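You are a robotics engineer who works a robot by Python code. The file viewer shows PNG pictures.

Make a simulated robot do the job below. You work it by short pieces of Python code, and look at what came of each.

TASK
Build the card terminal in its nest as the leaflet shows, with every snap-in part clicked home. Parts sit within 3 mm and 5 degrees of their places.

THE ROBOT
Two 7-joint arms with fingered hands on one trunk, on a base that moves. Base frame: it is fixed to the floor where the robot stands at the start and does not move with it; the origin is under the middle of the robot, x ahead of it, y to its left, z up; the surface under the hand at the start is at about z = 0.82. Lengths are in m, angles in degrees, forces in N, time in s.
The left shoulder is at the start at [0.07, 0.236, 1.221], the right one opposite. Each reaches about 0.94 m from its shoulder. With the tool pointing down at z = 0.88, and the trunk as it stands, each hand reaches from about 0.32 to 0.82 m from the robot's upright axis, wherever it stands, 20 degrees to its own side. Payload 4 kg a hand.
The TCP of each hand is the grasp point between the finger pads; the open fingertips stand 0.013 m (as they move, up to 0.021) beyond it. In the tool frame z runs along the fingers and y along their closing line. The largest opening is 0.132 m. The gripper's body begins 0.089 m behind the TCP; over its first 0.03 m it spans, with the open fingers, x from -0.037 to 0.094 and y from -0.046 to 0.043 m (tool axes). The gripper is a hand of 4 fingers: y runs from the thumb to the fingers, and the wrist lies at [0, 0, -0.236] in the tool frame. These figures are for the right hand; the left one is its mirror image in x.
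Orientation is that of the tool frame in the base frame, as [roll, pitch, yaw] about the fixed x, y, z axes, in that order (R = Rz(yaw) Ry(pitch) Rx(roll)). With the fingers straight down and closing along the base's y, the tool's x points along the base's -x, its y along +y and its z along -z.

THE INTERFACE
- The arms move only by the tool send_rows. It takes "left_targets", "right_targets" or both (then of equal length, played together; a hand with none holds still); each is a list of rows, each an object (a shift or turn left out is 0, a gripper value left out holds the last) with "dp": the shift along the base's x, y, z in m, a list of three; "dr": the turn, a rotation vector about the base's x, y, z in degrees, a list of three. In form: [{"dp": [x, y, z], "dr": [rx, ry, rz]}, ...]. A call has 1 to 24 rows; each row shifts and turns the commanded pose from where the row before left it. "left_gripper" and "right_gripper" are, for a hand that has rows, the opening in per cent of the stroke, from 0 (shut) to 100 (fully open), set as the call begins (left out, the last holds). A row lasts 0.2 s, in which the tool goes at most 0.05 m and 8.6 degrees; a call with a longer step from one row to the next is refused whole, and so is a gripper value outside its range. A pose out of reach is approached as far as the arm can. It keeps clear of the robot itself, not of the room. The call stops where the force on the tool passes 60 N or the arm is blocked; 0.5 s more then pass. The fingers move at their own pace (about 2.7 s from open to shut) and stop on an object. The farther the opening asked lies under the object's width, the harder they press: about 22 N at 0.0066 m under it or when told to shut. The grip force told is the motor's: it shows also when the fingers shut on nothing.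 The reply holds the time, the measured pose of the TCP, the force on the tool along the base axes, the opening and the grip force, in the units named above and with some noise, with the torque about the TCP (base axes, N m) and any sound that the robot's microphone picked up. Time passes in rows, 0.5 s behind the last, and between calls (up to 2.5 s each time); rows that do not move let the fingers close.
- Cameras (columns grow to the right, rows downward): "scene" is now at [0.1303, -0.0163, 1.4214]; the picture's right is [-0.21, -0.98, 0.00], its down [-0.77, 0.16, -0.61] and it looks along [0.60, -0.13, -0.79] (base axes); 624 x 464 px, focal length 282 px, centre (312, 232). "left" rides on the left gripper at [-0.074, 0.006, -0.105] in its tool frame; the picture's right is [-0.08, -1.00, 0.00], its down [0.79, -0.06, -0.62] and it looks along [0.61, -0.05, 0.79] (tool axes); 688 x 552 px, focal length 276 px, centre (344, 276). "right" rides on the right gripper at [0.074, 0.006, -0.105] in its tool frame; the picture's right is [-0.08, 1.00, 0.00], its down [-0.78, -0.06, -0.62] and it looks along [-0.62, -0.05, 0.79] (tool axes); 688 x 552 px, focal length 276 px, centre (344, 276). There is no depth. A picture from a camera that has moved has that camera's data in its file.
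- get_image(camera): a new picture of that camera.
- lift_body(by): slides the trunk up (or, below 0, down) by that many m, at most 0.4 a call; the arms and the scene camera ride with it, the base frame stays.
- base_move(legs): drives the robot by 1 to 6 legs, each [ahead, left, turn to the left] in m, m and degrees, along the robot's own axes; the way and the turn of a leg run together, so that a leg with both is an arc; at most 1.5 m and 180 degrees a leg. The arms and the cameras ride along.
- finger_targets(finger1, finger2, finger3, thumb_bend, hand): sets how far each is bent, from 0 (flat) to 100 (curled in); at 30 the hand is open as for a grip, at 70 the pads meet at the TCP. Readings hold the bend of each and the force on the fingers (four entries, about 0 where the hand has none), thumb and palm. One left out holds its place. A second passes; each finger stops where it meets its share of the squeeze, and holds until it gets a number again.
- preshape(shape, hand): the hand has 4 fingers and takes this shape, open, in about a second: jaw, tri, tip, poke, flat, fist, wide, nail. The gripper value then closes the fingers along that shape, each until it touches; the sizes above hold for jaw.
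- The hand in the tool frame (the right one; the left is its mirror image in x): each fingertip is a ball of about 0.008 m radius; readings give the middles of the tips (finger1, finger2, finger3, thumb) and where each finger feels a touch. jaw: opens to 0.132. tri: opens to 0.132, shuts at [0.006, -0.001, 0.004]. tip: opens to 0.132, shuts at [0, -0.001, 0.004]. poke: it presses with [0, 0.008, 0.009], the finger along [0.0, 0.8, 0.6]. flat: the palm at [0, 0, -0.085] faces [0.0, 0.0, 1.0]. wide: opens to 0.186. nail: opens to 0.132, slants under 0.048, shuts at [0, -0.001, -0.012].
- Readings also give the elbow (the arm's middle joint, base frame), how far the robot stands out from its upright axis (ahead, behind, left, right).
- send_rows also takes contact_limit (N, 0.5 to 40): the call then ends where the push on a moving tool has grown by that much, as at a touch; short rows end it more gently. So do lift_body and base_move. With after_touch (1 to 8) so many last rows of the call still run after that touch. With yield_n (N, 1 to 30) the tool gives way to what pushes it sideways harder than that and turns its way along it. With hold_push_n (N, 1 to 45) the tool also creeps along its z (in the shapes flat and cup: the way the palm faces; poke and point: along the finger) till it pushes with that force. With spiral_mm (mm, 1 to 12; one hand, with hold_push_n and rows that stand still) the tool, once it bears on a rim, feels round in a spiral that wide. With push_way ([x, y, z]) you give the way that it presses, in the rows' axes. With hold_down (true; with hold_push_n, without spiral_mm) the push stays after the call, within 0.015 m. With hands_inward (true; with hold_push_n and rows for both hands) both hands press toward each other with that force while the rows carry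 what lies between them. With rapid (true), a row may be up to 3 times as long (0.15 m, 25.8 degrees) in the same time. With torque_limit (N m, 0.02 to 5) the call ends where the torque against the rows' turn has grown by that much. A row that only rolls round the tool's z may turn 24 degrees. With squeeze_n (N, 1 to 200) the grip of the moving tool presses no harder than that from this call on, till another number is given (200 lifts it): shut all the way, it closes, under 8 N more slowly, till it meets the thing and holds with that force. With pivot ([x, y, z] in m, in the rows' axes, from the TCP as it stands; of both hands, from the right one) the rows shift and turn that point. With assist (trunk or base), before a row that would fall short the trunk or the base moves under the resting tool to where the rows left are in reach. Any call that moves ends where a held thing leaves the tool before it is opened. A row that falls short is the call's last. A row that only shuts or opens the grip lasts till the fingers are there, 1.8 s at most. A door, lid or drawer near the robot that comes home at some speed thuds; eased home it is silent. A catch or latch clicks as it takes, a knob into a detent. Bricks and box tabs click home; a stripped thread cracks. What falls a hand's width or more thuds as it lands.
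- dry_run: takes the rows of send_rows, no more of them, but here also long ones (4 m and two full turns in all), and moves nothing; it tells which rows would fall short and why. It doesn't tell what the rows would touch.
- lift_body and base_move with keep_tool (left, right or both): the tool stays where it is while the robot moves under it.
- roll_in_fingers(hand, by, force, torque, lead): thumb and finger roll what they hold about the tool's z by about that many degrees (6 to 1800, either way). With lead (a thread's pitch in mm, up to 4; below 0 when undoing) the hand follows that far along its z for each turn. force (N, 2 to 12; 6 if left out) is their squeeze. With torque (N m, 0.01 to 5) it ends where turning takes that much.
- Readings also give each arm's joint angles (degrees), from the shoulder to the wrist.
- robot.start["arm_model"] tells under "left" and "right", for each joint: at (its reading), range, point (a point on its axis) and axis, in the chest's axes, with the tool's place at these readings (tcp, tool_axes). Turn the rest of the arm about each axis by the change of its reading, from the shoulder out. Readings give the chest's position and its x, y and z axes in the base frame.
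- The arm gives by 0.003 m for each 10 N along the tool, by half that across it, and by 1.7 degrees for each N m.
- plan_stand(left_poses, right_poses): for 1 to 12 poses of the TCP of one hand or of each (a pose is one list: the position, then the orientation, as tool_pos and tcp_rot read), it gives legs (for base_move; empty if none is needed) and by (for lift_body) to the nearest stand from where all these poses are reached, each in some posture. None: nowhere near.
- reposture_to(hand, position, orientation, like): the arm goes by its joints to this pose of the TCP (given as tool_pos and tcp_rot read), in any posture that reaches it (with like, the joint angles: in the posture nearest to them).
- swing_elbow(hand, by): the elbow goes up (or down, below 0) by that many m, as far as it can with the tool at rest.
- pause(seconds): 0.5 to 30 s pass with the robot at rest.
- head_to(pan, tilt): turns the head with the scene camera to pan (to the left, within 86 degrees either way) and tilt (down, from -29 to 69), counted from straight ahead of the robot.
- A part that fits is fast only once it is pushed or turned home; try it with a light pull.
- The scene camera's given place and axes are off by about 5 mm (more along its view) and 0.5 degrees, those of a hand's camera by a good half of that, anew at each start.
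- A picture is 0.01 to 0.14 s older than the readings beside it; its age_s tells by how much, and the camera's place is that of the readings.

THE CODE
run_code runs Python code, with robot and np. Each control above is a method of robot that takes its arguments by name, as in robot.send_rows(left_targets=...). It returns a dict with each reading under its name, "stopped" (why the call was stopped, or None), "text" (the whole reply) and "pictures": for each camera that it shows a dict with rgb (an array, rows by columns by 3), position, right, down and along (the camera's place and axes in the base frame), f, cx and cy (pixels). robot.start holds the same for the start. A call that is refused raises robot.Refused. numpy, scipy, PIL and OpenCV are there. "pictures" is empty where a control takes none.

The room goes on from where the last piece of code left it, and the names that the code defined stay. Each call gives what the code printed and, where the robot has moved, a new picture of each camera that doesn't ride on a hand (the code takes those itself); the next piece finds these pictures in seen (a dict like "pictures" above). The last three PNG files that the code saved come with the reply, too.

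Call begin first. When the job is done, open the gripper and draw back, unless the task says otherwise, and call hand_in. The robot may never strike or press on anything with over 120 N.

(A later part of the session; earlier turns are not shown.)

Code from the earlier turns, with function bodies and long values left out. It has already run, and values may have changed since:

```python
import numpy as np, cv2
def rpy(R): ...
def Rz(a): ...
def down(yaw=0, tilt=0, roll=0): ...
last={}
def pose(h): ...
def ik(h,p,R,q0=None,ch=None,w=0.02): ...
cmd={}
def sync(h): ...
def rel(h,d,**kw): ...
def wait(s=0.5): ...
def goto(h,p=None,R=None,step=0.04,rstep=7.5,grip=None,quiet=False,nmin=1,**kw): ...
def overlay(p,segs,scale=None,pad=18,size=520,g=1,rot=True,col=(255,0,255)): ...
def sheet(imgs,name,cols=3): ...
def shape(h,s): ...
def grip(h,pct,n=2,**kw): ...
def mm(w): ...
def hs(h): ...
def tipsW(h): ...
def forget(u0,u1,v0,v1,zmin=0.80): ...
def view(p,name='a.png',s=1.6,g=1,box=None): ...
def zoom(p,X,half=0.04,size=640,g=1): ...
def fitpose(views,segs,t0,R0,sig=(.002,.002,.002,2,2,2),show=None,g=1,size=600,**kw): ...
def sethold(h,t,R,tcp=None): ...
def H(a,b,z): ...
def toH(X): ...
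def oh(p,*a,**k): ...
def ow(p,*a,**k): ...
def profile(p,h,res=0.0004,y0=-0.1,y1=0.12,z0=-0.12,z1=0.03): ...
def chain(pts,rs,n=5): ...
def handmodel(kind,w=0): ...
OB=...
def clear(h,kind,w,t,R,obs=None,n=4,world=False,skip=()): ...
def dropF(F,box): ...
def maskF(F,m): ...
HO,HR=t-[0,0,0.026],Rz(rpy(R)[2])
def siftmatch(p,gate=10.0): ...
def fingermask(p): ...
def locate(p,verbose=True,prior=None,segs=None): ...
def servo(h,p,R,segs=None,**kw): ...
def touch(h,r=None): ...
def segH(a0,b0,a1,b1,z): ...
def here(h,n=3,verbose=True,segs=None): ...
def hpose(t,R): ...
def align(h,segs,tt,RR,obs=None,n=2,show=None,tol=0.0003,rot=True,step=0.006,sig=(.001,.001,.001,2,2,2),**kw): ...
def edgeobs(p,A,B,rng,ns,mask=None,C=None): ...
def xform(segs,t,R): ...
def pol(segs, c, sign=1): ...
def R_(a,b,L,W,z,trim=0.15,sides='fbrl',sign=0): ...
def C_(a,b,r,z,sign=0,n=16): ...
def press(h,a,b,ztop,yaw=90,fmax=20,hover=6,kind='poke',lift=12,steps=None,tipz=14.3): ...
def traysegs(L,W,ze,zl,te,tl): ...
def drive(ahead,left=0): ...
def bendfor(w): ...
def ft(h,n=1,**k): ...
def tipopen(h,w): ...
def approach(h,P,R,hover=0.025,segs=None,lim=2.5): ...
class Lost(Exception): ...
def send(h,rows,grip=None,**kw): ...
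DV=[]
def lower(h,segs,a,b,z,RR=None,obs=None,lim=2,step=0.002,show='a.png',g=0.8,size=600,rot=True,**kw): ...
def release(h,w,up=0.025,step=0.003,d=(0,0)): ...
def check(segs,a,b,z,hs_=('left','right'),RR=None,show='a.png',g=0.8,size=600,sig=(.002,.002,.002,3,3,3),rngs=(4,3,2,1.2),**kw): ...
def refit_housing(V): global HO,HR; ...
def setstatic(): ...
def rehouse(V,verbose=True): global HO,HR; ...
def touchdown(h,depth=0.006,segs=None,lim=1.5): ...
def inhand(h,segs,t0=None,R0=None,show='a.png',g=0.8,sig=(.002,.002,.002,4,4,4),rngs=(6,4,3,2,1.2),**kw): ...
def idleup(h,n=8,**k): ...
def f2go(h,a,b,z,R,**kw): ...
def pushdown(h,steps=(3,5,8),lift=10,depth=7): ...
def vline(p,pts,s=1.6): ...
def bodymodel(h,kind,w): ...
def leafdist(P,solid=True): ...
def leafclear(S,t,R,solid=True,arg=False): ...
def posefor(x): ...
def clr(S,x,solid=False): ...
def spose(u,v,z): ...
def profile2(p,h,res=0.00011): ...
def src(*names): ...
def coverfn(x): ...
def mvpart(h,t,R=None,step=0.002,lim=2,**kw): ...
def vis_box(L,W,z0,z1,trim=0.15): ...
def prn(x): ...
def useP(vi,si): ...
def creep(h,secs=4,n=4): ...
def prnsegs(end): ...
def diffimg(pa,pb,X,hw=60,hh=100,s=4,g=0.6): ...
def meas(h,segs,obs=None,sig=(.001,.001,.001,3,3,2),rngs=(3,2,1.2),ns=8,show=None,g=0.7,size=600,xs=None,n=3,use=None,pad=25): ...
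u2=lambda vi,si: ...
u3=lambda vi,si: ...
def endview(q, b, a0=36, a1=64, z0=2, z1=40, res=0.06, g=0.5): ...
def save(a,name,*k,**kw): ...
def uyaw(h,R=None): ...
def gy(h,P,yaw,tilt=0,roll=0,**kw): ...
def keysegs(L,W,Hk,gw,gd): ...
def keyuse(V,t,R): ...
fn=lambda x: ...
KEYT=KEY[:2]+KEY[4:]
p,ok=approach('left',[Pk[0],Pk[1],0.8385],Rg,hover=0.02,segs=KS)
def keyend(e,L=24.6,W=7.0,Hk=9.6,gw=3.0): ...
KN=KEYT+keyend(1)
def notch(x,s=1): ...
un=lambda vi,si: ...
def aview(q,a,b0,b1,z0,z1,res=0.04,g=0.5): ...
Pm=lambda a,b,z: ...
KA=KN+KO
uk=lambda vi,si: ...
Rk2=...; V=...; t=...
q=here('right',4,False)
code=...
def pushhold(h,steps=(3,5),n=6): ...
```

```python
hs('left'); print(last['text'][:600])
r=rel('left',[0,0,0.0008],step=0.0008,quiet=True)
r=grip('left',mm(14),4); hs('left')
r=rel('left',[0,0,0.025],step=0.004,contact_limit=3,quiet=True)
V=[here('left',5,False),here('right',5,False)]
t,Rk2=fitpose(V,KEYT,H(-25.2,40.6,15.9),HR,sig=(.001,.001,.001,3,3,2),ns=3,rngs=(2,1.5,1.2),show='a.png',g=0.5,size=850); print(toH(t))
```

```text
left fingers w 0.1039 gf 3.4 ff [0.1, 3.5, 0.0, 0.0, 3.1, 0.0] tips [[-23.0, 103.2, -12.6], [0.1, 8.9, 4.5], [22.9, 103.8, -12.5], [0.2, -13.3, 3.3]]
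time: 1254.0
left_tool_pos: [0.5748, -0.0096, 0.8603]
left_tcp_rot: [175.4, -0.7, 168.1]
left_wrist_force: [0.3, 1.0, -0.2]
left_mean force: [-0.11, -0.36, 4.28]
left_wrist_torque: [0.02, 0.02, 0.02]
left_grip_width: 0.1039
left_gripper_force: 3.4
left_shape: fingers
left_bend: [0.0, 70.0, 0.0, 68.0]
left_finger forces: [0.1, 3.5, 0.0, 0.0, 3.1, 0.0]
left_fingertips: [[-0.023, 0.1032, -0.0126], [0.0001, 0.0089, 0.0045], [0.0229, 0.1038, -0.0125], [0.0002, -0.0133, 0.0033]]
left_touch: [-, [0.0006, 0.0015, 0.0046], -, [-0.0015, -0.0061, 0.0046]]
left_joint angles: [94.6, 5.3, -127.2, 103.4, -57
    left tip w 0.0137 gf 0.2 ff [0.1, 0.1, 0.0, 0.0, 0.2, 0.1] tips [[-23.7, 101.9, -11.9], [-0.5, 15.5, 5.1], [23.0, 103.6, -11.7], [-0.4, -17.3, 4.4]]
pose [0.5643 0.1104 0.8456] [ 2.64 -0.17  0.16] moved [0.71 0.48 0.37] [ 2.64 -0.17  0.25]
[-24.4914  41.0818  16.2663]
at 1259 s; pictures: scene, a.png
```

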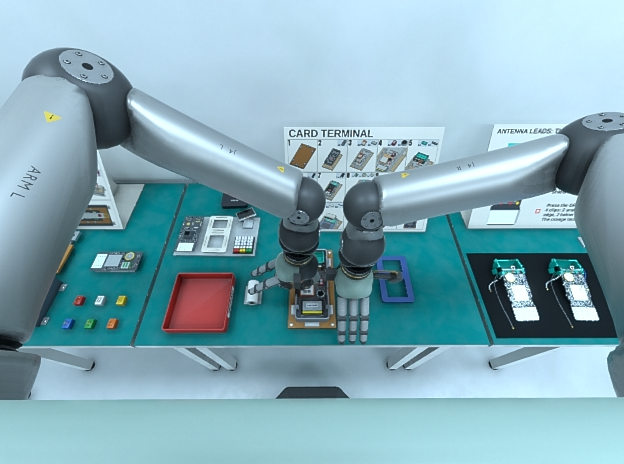

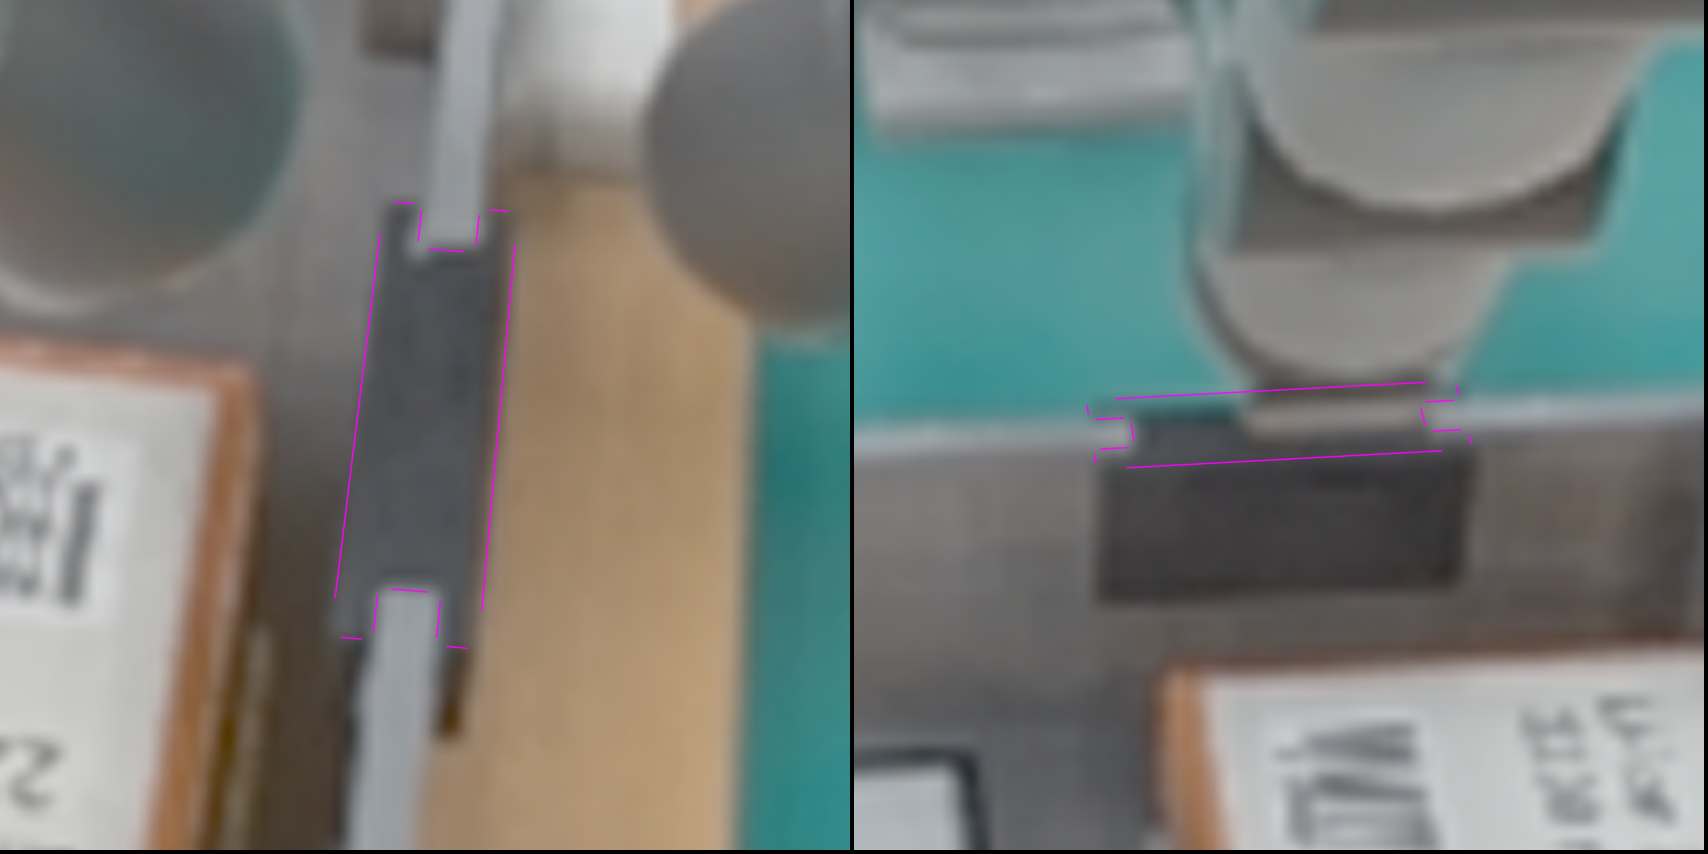

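```python
r=goto('left',H(-22,40.6,65),down(90),step=0.02,quiet=True)
shape('left','jaw'); shape('left','poke'); wait(1); hs('left')
ok=press('left',-22,40.6,25.8,steps=[3,5,8,11],lift=20)
V=[here('left',5,False),here('right',5,False)]
t,Rk2=fitpose(V,KEYT,H(-25,40.6,16),HR,sig=(.001,.001,.001,3,3,2),ns=3,rngs=(2,1.5,1.2),show='a.png',g=0.5,size=850); print(toH(t))
```

```text
left poke w 0.0 gf 0.1 ff [0.1, 0.0, 0.0, 0.0, 0.1, 0.0] tips [[-23.0, 10.7, -33.1], [-0.1, 10.8, -33.2], [23.2, 11.9, -32.2], [-0.5, 0.9, 3.6]]
   >> stopped in row 7 (left hand): the force on the tool changed by as much as was asked; the commanded pose now lies on the row's line, as far along as the tool got
touch at [-22.2  40.9  40.7] tip z 26.4
    []
F 3 tcp [-23.2  40.4  41.4] force [-0.1  1.4  3.4] ff [0.0, 0.1, 0.1, 0.1, 2.9, 0.0] thumb [0.0002, 0.0003, 0.0044]
    ['left_mean force: [0.15, -0.31, 2.98]', 'left_touch: [-, -, -, [-0.0002, 0.0031, 0.0141]]']
F 5 tcp [-22.4  38.4  40.6] force [ 0.6 -0.4  4.1] ff [0.0, 0.1, 0.0, 0.0, 5.6, 0.1] thumb [0.0003, -0.0007, 0.0028]
    ['left_mean force: [0.04, 0.16, 4.52]', 'left_touch: [-, -, -, [0.0013, 0.0034, 0.0138]]']
F 8 tcp [-22.   38.1  40.7] force [ 0.8 -0.7  7.7] ff [0.0, 0.0, 0.1, 0.0, 4.2, 0.0] thumb [0.0002, -0.0002, 0.0036]
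    ['left_mean force: [0.72, -0.3, 7.62]', 'left_touch: [-, -, -, [-0.0006, 0.003, 0.0143]]']
F 11 tcp [-21.   39.7  41.8] force [ 1.2 -0.9 11.2] ff [0.1, 0.0, 0.0, 0.0, 11.0, 0.0] thumb [0.0002, -0.0002, 0.0036]
    ['left_mean force: [1.68, -0.65, 10.69]', 'left_touch: [-, -, -, [-0.0009, 0.0024, 0.0145]]']
!! off by [-0.0004  0.0007 -0.0057]
clicked False
pose [0.5642 0.11   0.8454] [-0.02 -0.43  0.29] moved [0.39 0.08 0.09] [-0.02 -0.43  0.38]
[-24.6143  40.6776  16.0909]
at 1281 s; pictures: scene, a.png
```

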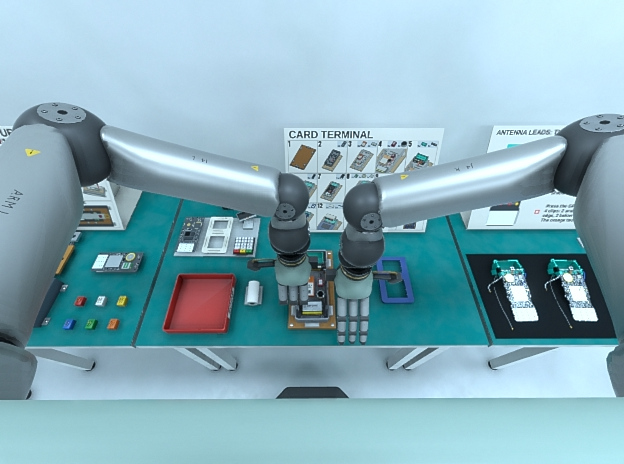

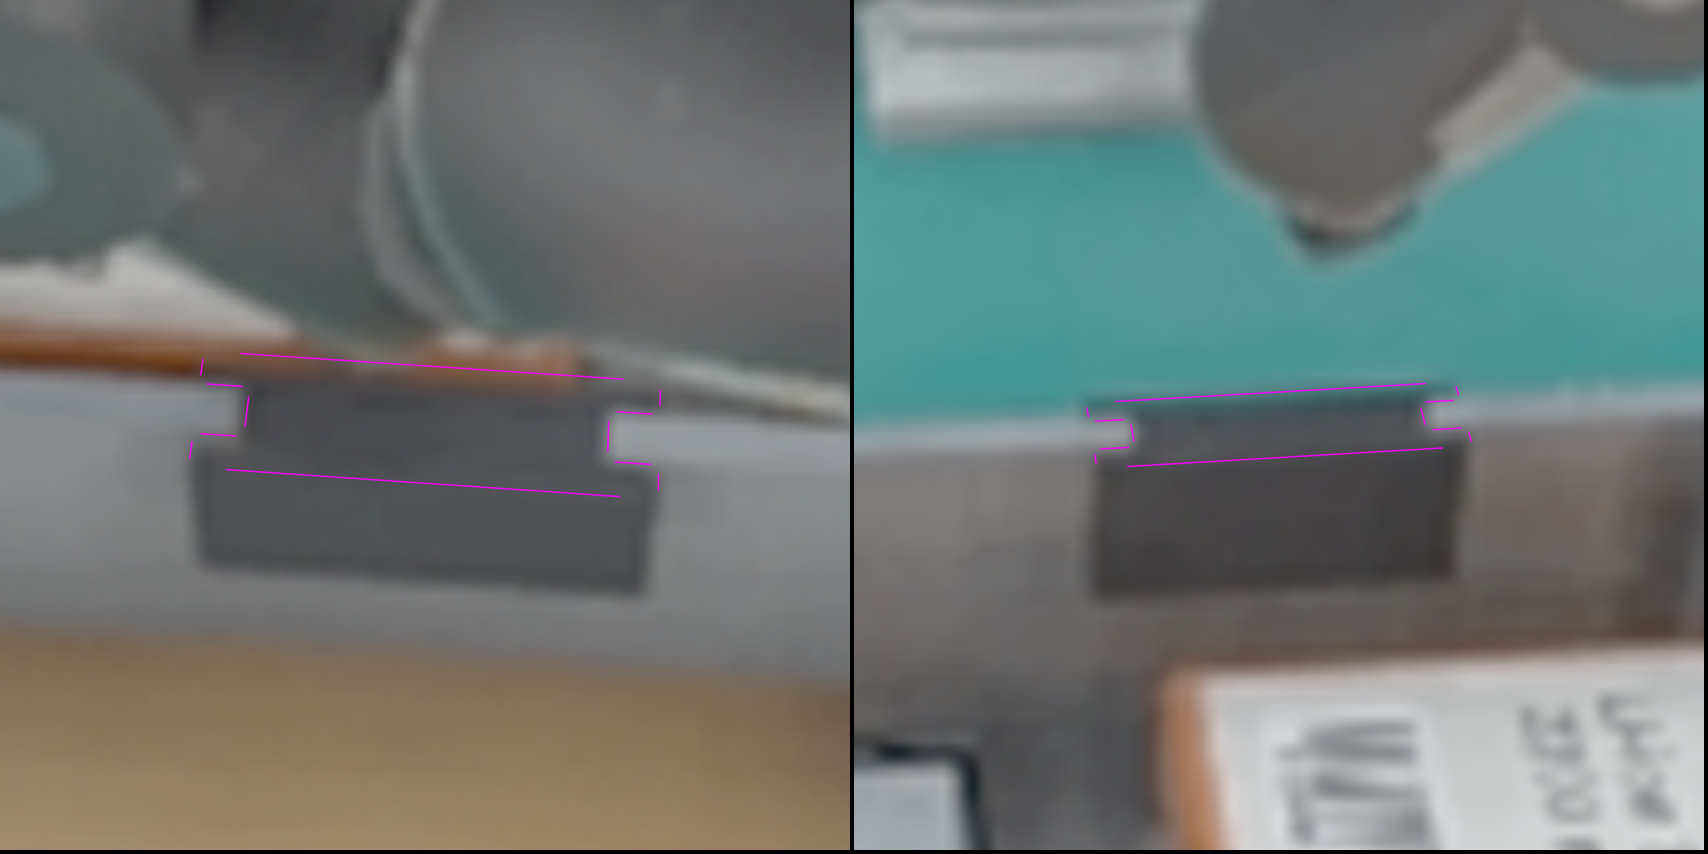

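```python
OB['keyL']=(-37.2,-12.4,37.1,44.2,15,25.8)
forget(0.63,0.67,0.225,0.255)
r=goto('left',H(-22,100,90),down(90),step=0.03,quiet=True)
shape('left','jaw'); shape('left','wide')
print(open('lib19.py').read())
r=goto('left',[0.74,0.26,0.92],down(90),step=0.03)
r=goto('left',[0.80,0.26,0.90],down(90),step=0.03)
p=here('left',5); K2=[p]
view(p,'a.png',1.5,0.7)
```

```text
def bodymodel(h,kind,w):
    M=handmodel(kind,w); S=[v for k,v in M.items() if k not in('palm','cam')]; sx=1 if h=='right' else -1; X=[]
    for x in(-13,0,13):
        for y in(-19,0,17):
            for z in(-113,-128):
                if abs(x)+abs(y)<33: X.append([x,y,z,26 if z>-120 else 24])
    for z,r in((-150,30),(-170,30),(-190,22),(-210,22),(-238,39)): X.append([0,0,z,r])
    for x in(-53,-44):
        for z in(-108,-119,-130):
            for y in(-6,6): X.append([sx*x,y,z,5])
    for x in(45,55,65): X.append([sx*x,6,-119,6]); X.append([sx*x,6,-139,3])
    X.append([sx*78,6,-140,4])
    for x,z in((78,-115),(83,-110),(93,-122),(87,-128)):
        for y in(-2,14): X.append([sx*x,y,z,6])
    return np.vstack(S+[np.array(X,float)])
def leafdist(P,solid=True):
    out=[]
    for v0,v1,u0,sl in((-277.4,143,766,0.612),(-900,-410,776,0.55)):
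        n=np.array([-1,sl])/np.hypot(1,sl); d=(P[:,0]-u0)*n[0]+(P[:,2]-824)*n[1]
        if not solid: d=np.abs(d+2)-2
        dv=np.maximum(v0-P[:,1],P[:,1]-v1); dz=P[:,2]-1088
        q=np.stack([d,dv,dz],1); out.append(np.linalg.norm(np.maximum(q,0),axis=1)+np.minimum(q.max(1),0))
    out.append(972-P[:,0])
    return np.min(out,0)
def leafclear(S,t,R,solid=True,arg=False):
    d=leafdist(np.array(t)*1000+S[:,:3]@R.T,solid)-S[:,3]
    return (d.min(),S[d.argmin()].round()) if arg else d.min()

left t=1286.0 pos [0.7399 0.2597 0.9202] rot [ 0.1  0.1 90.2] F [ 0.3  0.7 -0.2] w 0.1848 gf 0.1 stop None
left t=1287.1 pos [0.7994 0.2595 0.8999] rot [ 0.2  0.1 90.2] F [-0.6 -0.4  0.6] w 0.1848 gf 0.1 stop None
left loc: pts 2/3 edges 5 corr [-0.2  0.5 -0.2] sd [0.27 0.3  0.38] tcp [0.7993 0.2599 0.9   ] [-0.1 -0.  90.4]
at 1288 s; pictures: scene, a.png
```

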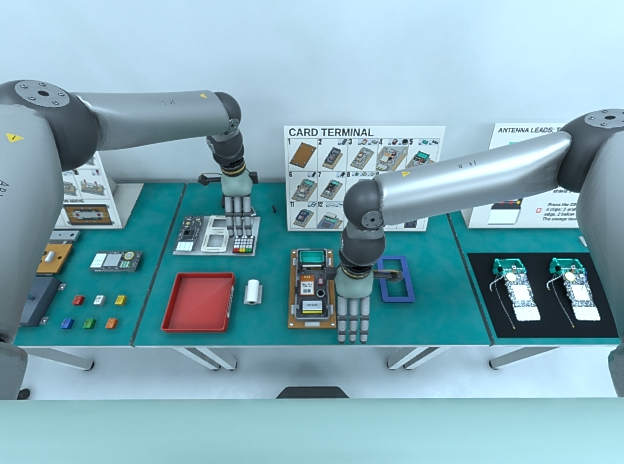

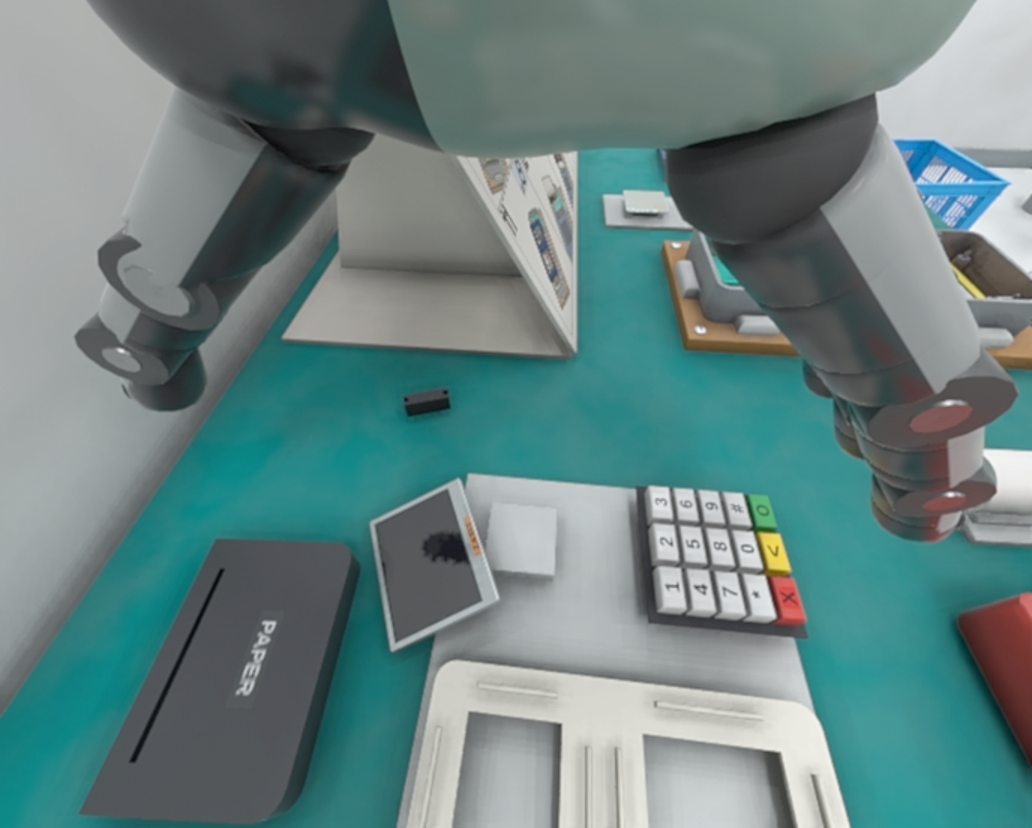

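```python
im=[zoom(p,[0.833,0.277,0.83],0.045,620,0.6)]
for P,yw in (([0.815,0.27,0.89],130),([0.83,0.29,0.89],165)):
    r=gy('left',P,yw,step=0.03); q=here('left',5); K2.append(q); im.append(zoom(q,[0.833,0.277,0.83],0.045,620,0.6))
im+=[zoom(q,[0.833,0.277,0.83],0.045,620,0.6) for q in DV[:3]]
sheet(im,'a.png',3)
```

```text
left t=1289.3 pos [0.8161 0.2691 0.8899] rot [  0.4   0.1 130. ] F [-0.1 -0.5 -0.3] w 0.1848 gf 0.0 stop None
left loc: pts 2/5 edges 5 corr [-0.7  1.   0.1] sd [0.24 0.3  0.34] tcp [0.8154 0.27   0.8899] [  0.4    0.1  129.89]
left t=1291.8 pos [0.8317 0.2896 0.8901] rot [ -0.4  -0.3 164.8] F [-0.5 -0.5  0.4] w 0.1848 gf 0.1 stop None
left loc: pts 16/29 edges 0 corr [-1.1  1.2 -0.1] sd [0.14 0.29 0.38] tcp [0.8306 0.2909 0.89  ] [ -0.4   -0.31 164.8 ]
at 1292 s; pictures: scene, a.png
```

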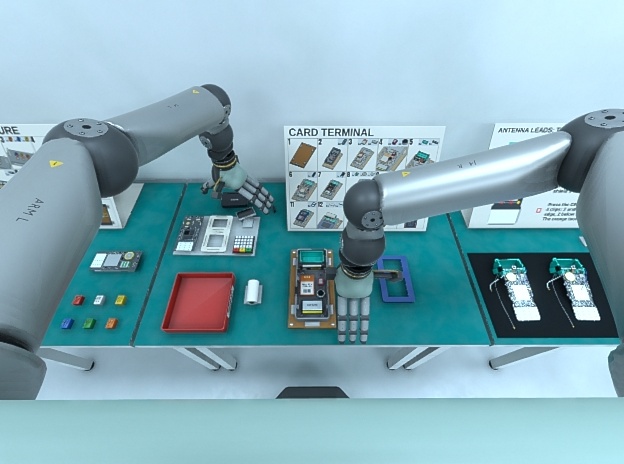

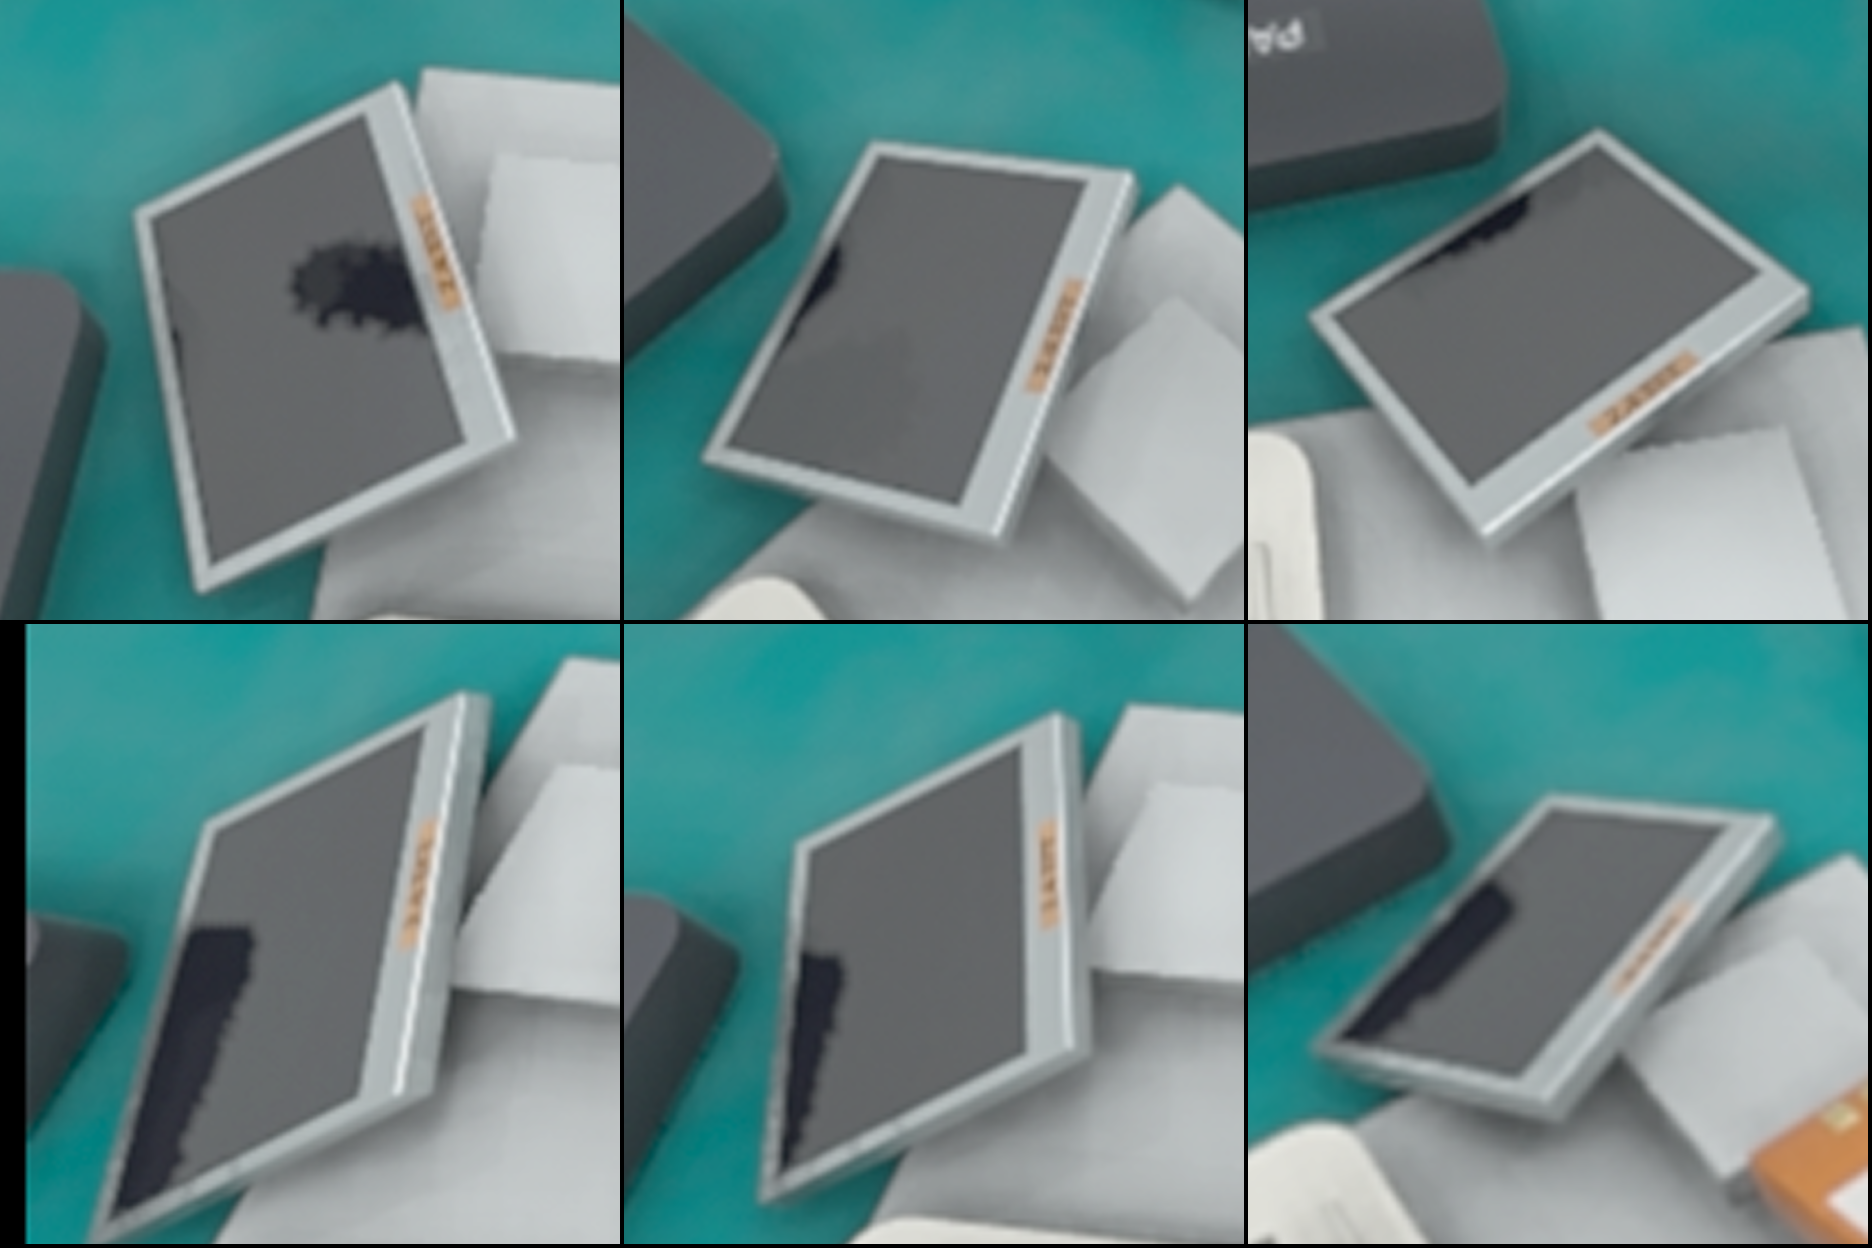

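```python
KEY=keysegs(24.6,7.0,10.4,3.0,2.7); KEYT=KEY[:2]+KEY[4:]
sheet([ow(q,820,860,175,215,830,res=0.065,g=0.5,step=5) for q in K2],'a.png',3)
```

```text
at 1292 s; pictures: a.png
```

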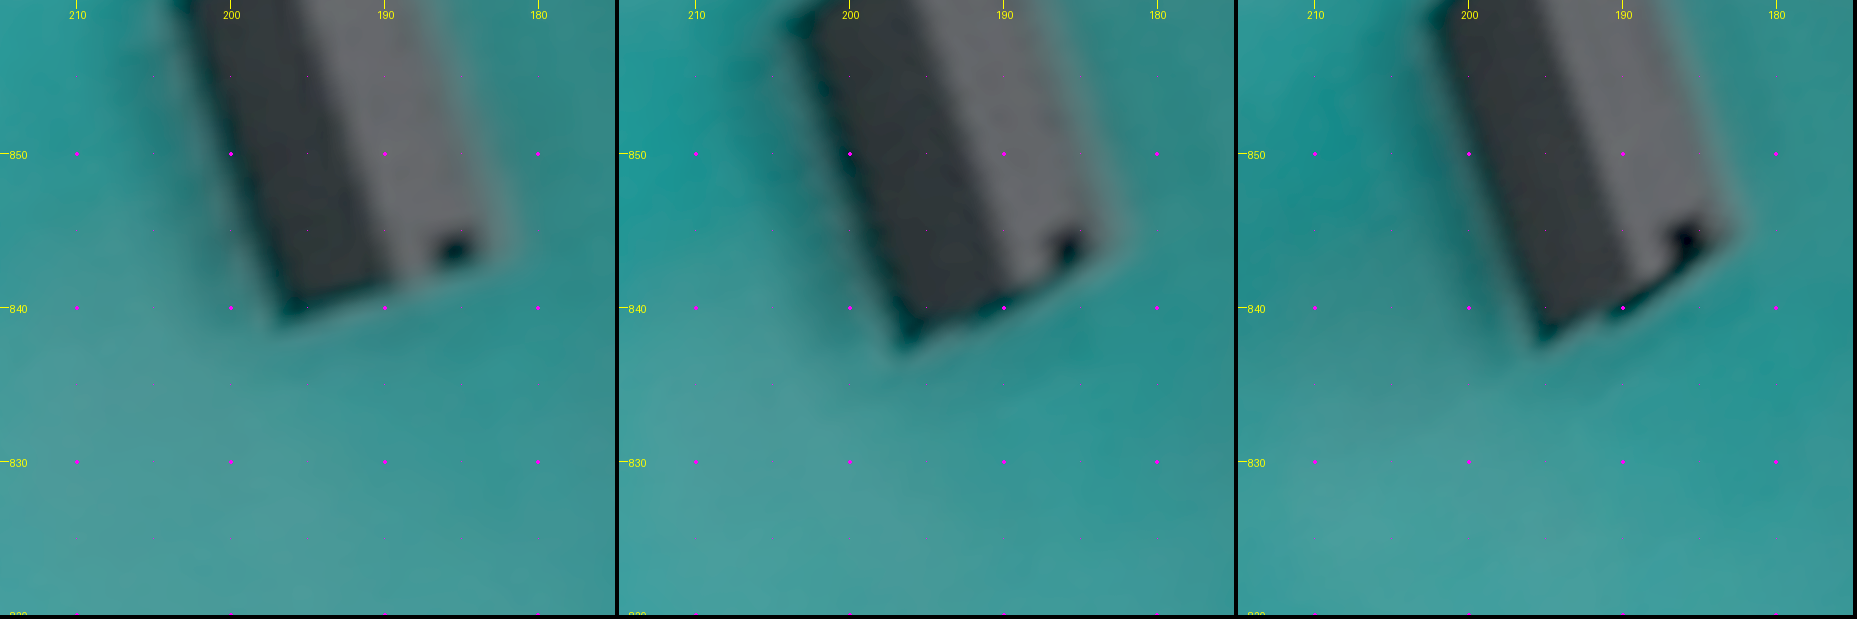

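```python
t,Rk=fitpose(K2,KEYT,np.array([0.854,0.1892,0.8197]),Rz(17),sig=(.002,.002,.001,0,0,3),ns=3,rngs=(2,1.5,1.2),show='a.png',g=0.5,size=600)
Pk,Rk=t.copy(),Rk.copy(); ky=rpy(Rk)[2]
for kind in ('jaw','tip'):
  for yw,tl,rl in ((ky,0,0),(ky,0,2.5),(ky,0,-5),(ky+180,0,0),(ky+90,0,0),(ky+90,10,0),(ky+90,-10,0)):
    S=bodymodel('left',kind,17 if abs(yw-ky-90)>1 else 35); R=down(yw,tl,rl)
    d=[leafclear(S,[Pk[0],Pk[1],z],R,solid=False,arg=True) for z in (0.835,0.85,0.87)]
    q,err,marg,el=ik('left',[Pk[0],Pk[1],0.835],R)
    print(kind,round(yw),tl,rl,[(round(a,1),b[:3].tolist()) for a,b in d],round(err,4),round(marg))
```

```text
pose [0.8534 0.191  0.8218] [ 0.    0.   18.17] moved [-0.65  1.75  2.15] [0.   0.   1.17]
jaw 18 0 0 [(np.float64(-0.2), [13.0, -19.0, -113.0]), (np.float64(0.1), [13.0, -19.0, -113.0]), (np.float64(3.4), [13.0, -19.0, -113.0])] 0.0077 0
jaw 18 0 2.5 [(np.float64(-4.7), [13.0, -19.0, -113.0]), (np.float64(-4.7), [13.0, -19.0, -113.0]), (np.float64(-1.6), [13.0, -19.0, -113.0])] 0.0122 0
jaw 18 0 -5 [(np.float64(9.3), [13.0, -19.0, -113.0]), (np.float64(9.9), [13.0, -19.0, -113.0]), (np.float64(13.3), [13.0, -19.0, -113.0])] 0.0 0
jaw 198 0 0 [(np.float64(1.7), [-23.0, 33.0, -92.0]), (np.float64(-0.6), [-23.0, 33.0, -92.0]), (np.float64(-4.3), [-23.0, 39.0, -66.0])] 0.0077 0
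jaw 108 0 0 [(np.float64(0.7), [44.0, 6.0, -130.0]), (np.float64(-6.7), [53.0, 6.0, -130.0]), (np.float64(-5.6), [53.0, 6.0, -108.0])] 0.0077 0
jaw 108 10 0 [(np.float64(-14.6), [13.0, 17.0, -128.0]), (np.float64(-14.1), [13.0, 17.0, -113.0]), (np.float64(-9.4), [13.0, 17.0, -113.0])] 0.0261 0
jaw 108 -10 0 [(np.float64(9.8), [23.0, 49.0, -42.0]), (np.float64(9.0), [23.0, 49.0, -42.0]), (np.float64(8.3), [23.0, 44.0, -25.0])] 0.0 16
tip 18 0 0 [(np.float64(-0.2), [13.0, -19.0, -113.0]), (np.float64(0.1), [13.0, -19.0, -113.0]), (np.float64(3.4), [13.0, -19.0, -113.0])] 0.0077 0
tip 18 0 2.5 [(np.float64(-4.7), [13.0, -19.0, -113.0]), (np.float64(-4.7), [13.0, -19.0, -113.0]), (np.float64(-1.6), [13.0, -19.0, -113.0])] 0.0122 0
tip 18 0 -5 [(np.float64(9.3), [13.0, -19.0, -113.0]), (np.float64(9.9), [13.0, -19.0, -113.0]), (np.float64(13.3), [13.0, -19.0, -113.0])] 0.0 0
tip 198 0 0 [(np.float64(1.7), [-23.0, 33.0, -92.0]), (np.float64(-3.3), [-23.0, 41.0, -82.0]), (np.float64(-8.1), [-23.0, 41.0, -82.0])] 0.0077 0
tip 108 0 0 [(np.float64(-0.3), [23.0, 72.0, -47.0]), (np.float64(-6.7), [53.0, 6.0, -130.0]), (np.float64(-5.6), [53.0, 6.0, -108.0])] 0.0077 0
tip 108 10 0 [(np.float64(-14.6), [13.0, 17.0, -128.0]), (np.float64(-14.1), [13.0, 17.0, -113.0]), (np.float64(-9.4), [13.0, 17.0, -113.0])] 0.0261 0
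tip 108 -10 0 [(np.float64(5.6), [23.0, 88.0, -26.0]), (np.float64(9.3), [53.0, 6.0, -108.0]), (np.float64(10.4), [53.0, 6.0, -108.0])] 0.0 16
at 1292 s; pictures: a.png
```

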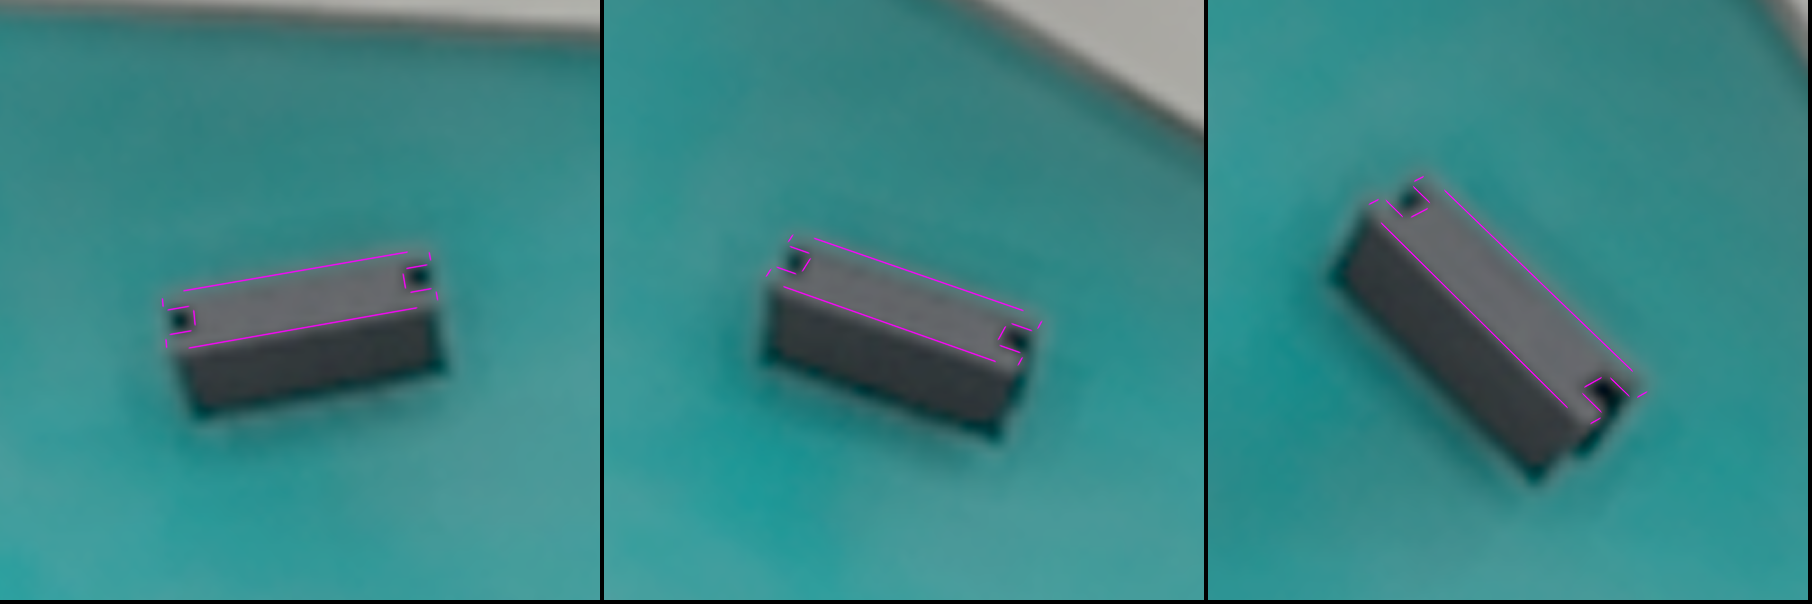

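```python
r=gy('left',[0.70,0.29,0.92],90,step=0.03)
r=goto('right',[0.50,-0.06,0.92],down(90),step=0.03)
drive(0.1)
shape('left','jaw'); grip('left',mm(18),8); grip('left',mm(18),6); hs('left')
Rg=down(ky,0,-4)
r=goto('left',[0.835,0.26,0.885],Rg,step=0.03)
S=bodymodel('left','jaw',18); KS=xform(KEYT,Pk,Rk)
r=goto('left',[Pk[0],Pk[1]+0.015,0.862],Rg,step=0.008,contact_limit=3)
p=here('left',5); view(p,'a.png',1.5,0.7)
t,Rk2=fitpose([p],KEYT,Pk,Rk,sig=(.002,.002,.0005,0,0,3),ns=3,rngs=(5,3,2,1.2),show='b.png',g=0.5,size=600)
```

```text
left t=1295.3 pos [0.6974 0.2886 0.9201] rot [-0.   0.4 90.2] F [-0.2  0.2 -0.1] w 0.1848 gf 0.1 stop None
right t=1296.5 pos [ 0.5016 -0.0613  0.9201] rot [ 0.   0.2 90. ] F [0.  0.3 0.4] w 0.1854 gf 0.1 stop None
chest [0.2561 0.0674 1.3481] [0.2537, 0.016, -12.2] None
    left jaw w 0.0188 gf 0.1 ff [0.0, 0.0, 0.0, 0.1, 0.0, 0.1] tips [[-23.4, 16.9, 5.2], [0.5, 16.4, 4.6], [22.9, 17.0, 4.9], [0.2, -18.7, 4.0]]
left t=1307.6 pos [0.8332 0.2608 0.8858] rot [-4.2  0.1 18.1] F [ 0.3 -0.  -0.2] w 0.0188 gf 0.0 stop None
left t=1310.5 pos [0.8507 0.2066 0.8631] rot [-4.2  0.1 18.2] F [-0.4  0.6 -0.3] w 0.0188 gf 0.1 stop None
left loc: pts 1/5 edges 13 corr [ 0.5  0.3 -0.6] sd [0.57 0.43 0.39] tcp [0.8509 0.205  0.8621] [-4.2   0.09 18.2 ]
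pose [0.8544 0.192  0.8218] [ 0.    0.   11.43] moved [ 1.    1.07 -0.06] [ 0.    0.   -6.74]
at 1311 s; pictures: scene, a.png, b.png
```

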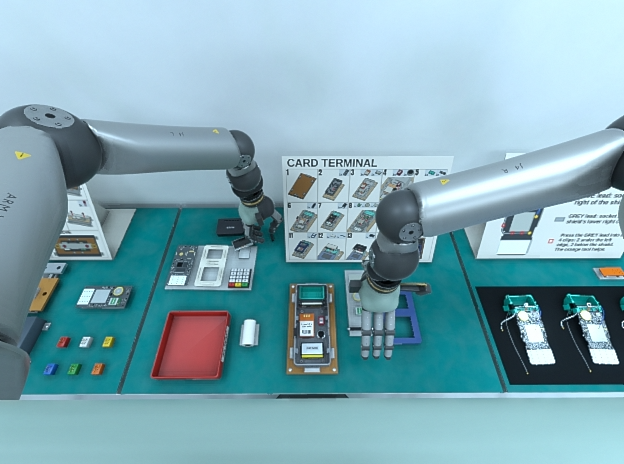

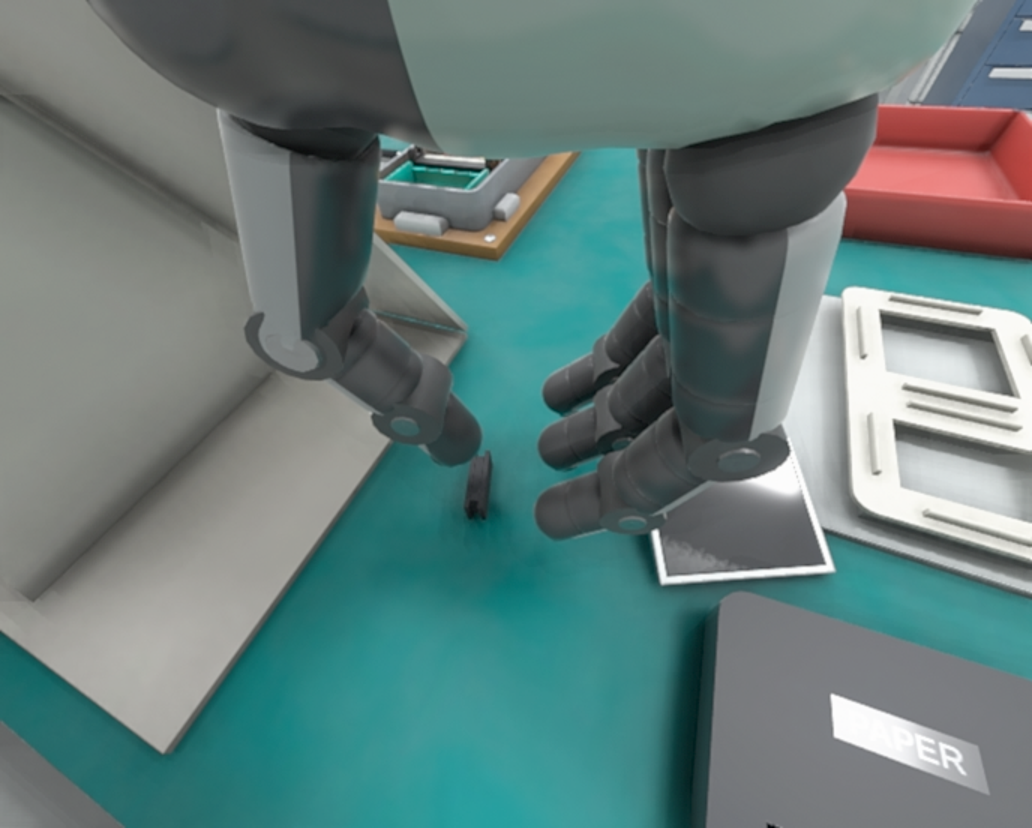

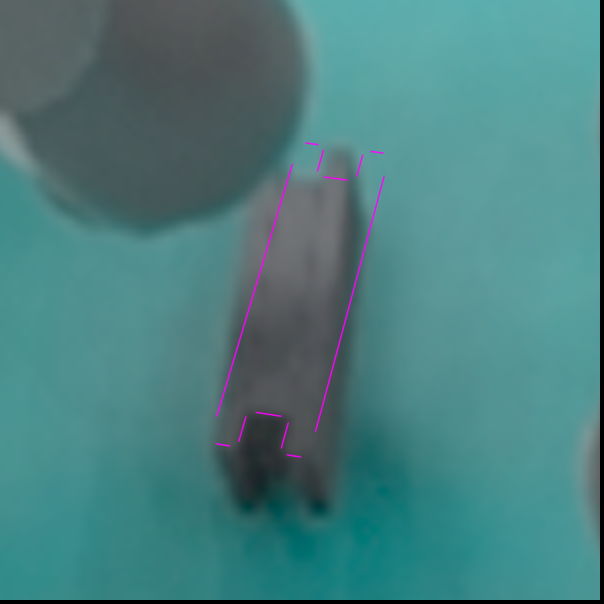

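```python
Pk[2]=0.8203
t,Rk2=fitpose([p],KEYT,np.array([0.8537,0.1905,0.8203]),Rz(18),sig=(.002,.002,0,0,0,0.5),ns=3,rngs=(3,2,1.2),show='b.png',g=0.5,size=600)
Pk,Rk=t.copy(),Rk2.copy(); KS=xform(KEYT,Pk,Rk)
r=goto('left',[Pk[0],Pk[1],0.850],Rg,step=0.004,contact_limit=2); p=here('left',5,segs=KS)
print(leafclear(S,*cmd['left'],solid=False))
save(overlay(p,KS,g=0.5,size=800,pad=35),'a.png')
```

```text
pose [0.8541 0.1902 0.8203] [ 0.    0.   18.28] moved [ 0.38 -0.3   0.  ] [0.   0.   0.28]
left t=1313.1 pos [0.8542 0.1922 0.8516] rot [-4.2  0.1 18.2] F [-0.1  1.1 -0.3] w 0.0188 gf 0.1 stop None
left loc: pts 1/3 edges 40 corr [ 0.2 -1.  -1.3] sd [0.18 0.13 0.31] tcp [0.8544 0.1912 0.8504] [-4.2   0.08 18.2 ]
8.532856405269548
at 1314 s; pictures: scene, b.png, a.png
```

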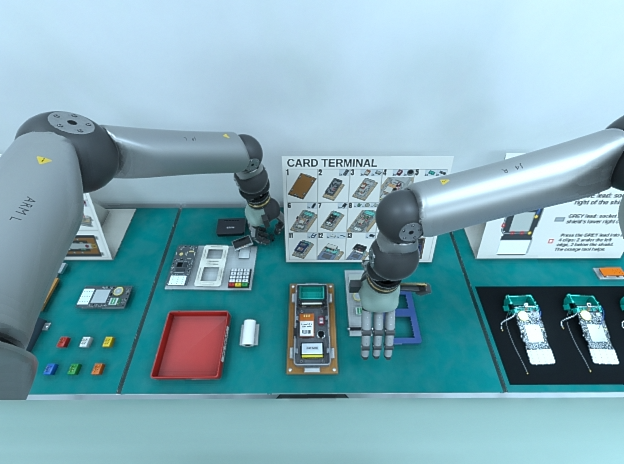

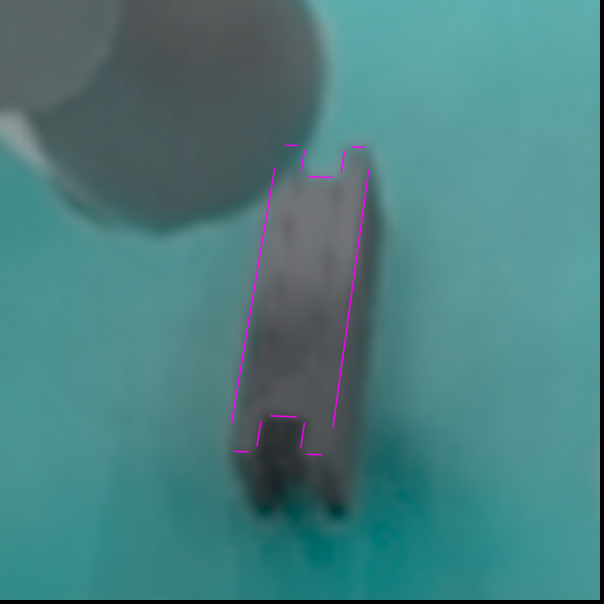

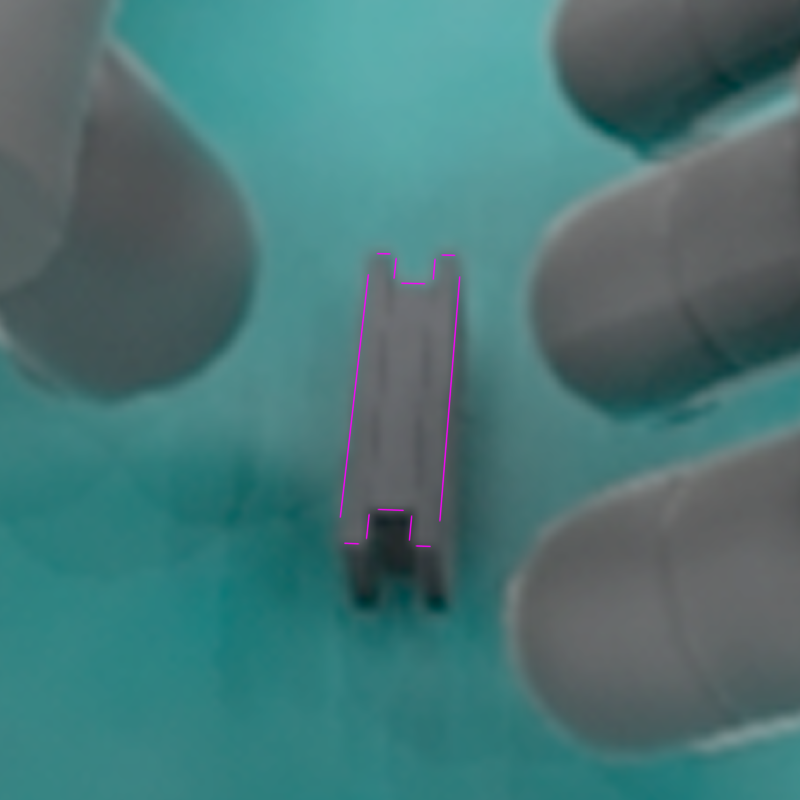

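```python
r=goto('left',[0.8538,0.1911,0.840],Rg,step=0.002,contact_limit=2); p=here('left',4,segs=KS)
r=goto('left',[0.8538,0.1911,0.834],Rg,step=0.0007,contact_limit=1.5); p=here('left',4,segs=KS); hs('left')
im=[overlay(p,KS,g=0.5,size=800,pad=35)]
sethold('left',Pk,Rk)
r=grip('left',0,5,squeeze_n=3); hs('left'); touch('left',r)
p=here('left',4,False); im.append(overlay(p,KS,g=0.5,size=800,pad=35)); sheet(im,'a.png')
```

```text
left t=1315.1 pos [0.8551 0.1915 0.8412] rot [-3.6  0.  18.1] F [0.1 0.3 0.6] w 0.0188 gf 0.0 stop None
left loc: pts 0/2 edges 43 corr [-0.5 -0.4 -0.6] sd [0.22 0.13 0.32] tcp [0.8544 0.1908 0.8406] [-3.6  -0.01 18.11]
   >> stopped in row 8 (left hand): the force on the tool changed by as much as was asked; the commanded pose now lies on the row's line, as far along as the tool got
left t=1317.8 pos [0.8546 0.191  0.8359] rot [-4.  0. 18.] F [-0.6  0.4  0.4] w 0.0188 gf 0.0 stop stopped in row 8 (left hand): the force on the tool changed by as much as was asked; the commanded pose now lies on the row's line, as far along as the tool got
left loc: pts 1/2 edges 41 corr [-0.4 -0.3 -1.2] sd [0.16 0.1  0.23] tcp [0.8541 0.1907 0.8348] [-3.99 -0.02 18.01]
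    left jaw w 0.0188 gf 0.0 ff [0.0, 0.0, 0.1, 0.0, 0.0, 0.0] tips [[-23.4, 16.9, 5.2], [0.5, 16.4, 4.6], [22.9, 17.0, 4.9], [0.2, -18.7, 4.0]]
    left jaw w 0.002 gf 3.3 ff [0.0, 2.6, 0.0, 0.0, 2.0, 0.0] tips [[-22.8, 6.6, 5.0], [0.0, 11.6, 4.9], [23.0, 7.0, 5.0], [-0.5, -10.4, 2.4]]
    ['left_mean force: [-0.27, 0.13, 0.26]', 'left_touch: [-, [0.0003, 0.0071, 0.0066], -, [0.0007, -0.0019, 0.0035]]']
at 1321 s; pictures: scene, a.png
```

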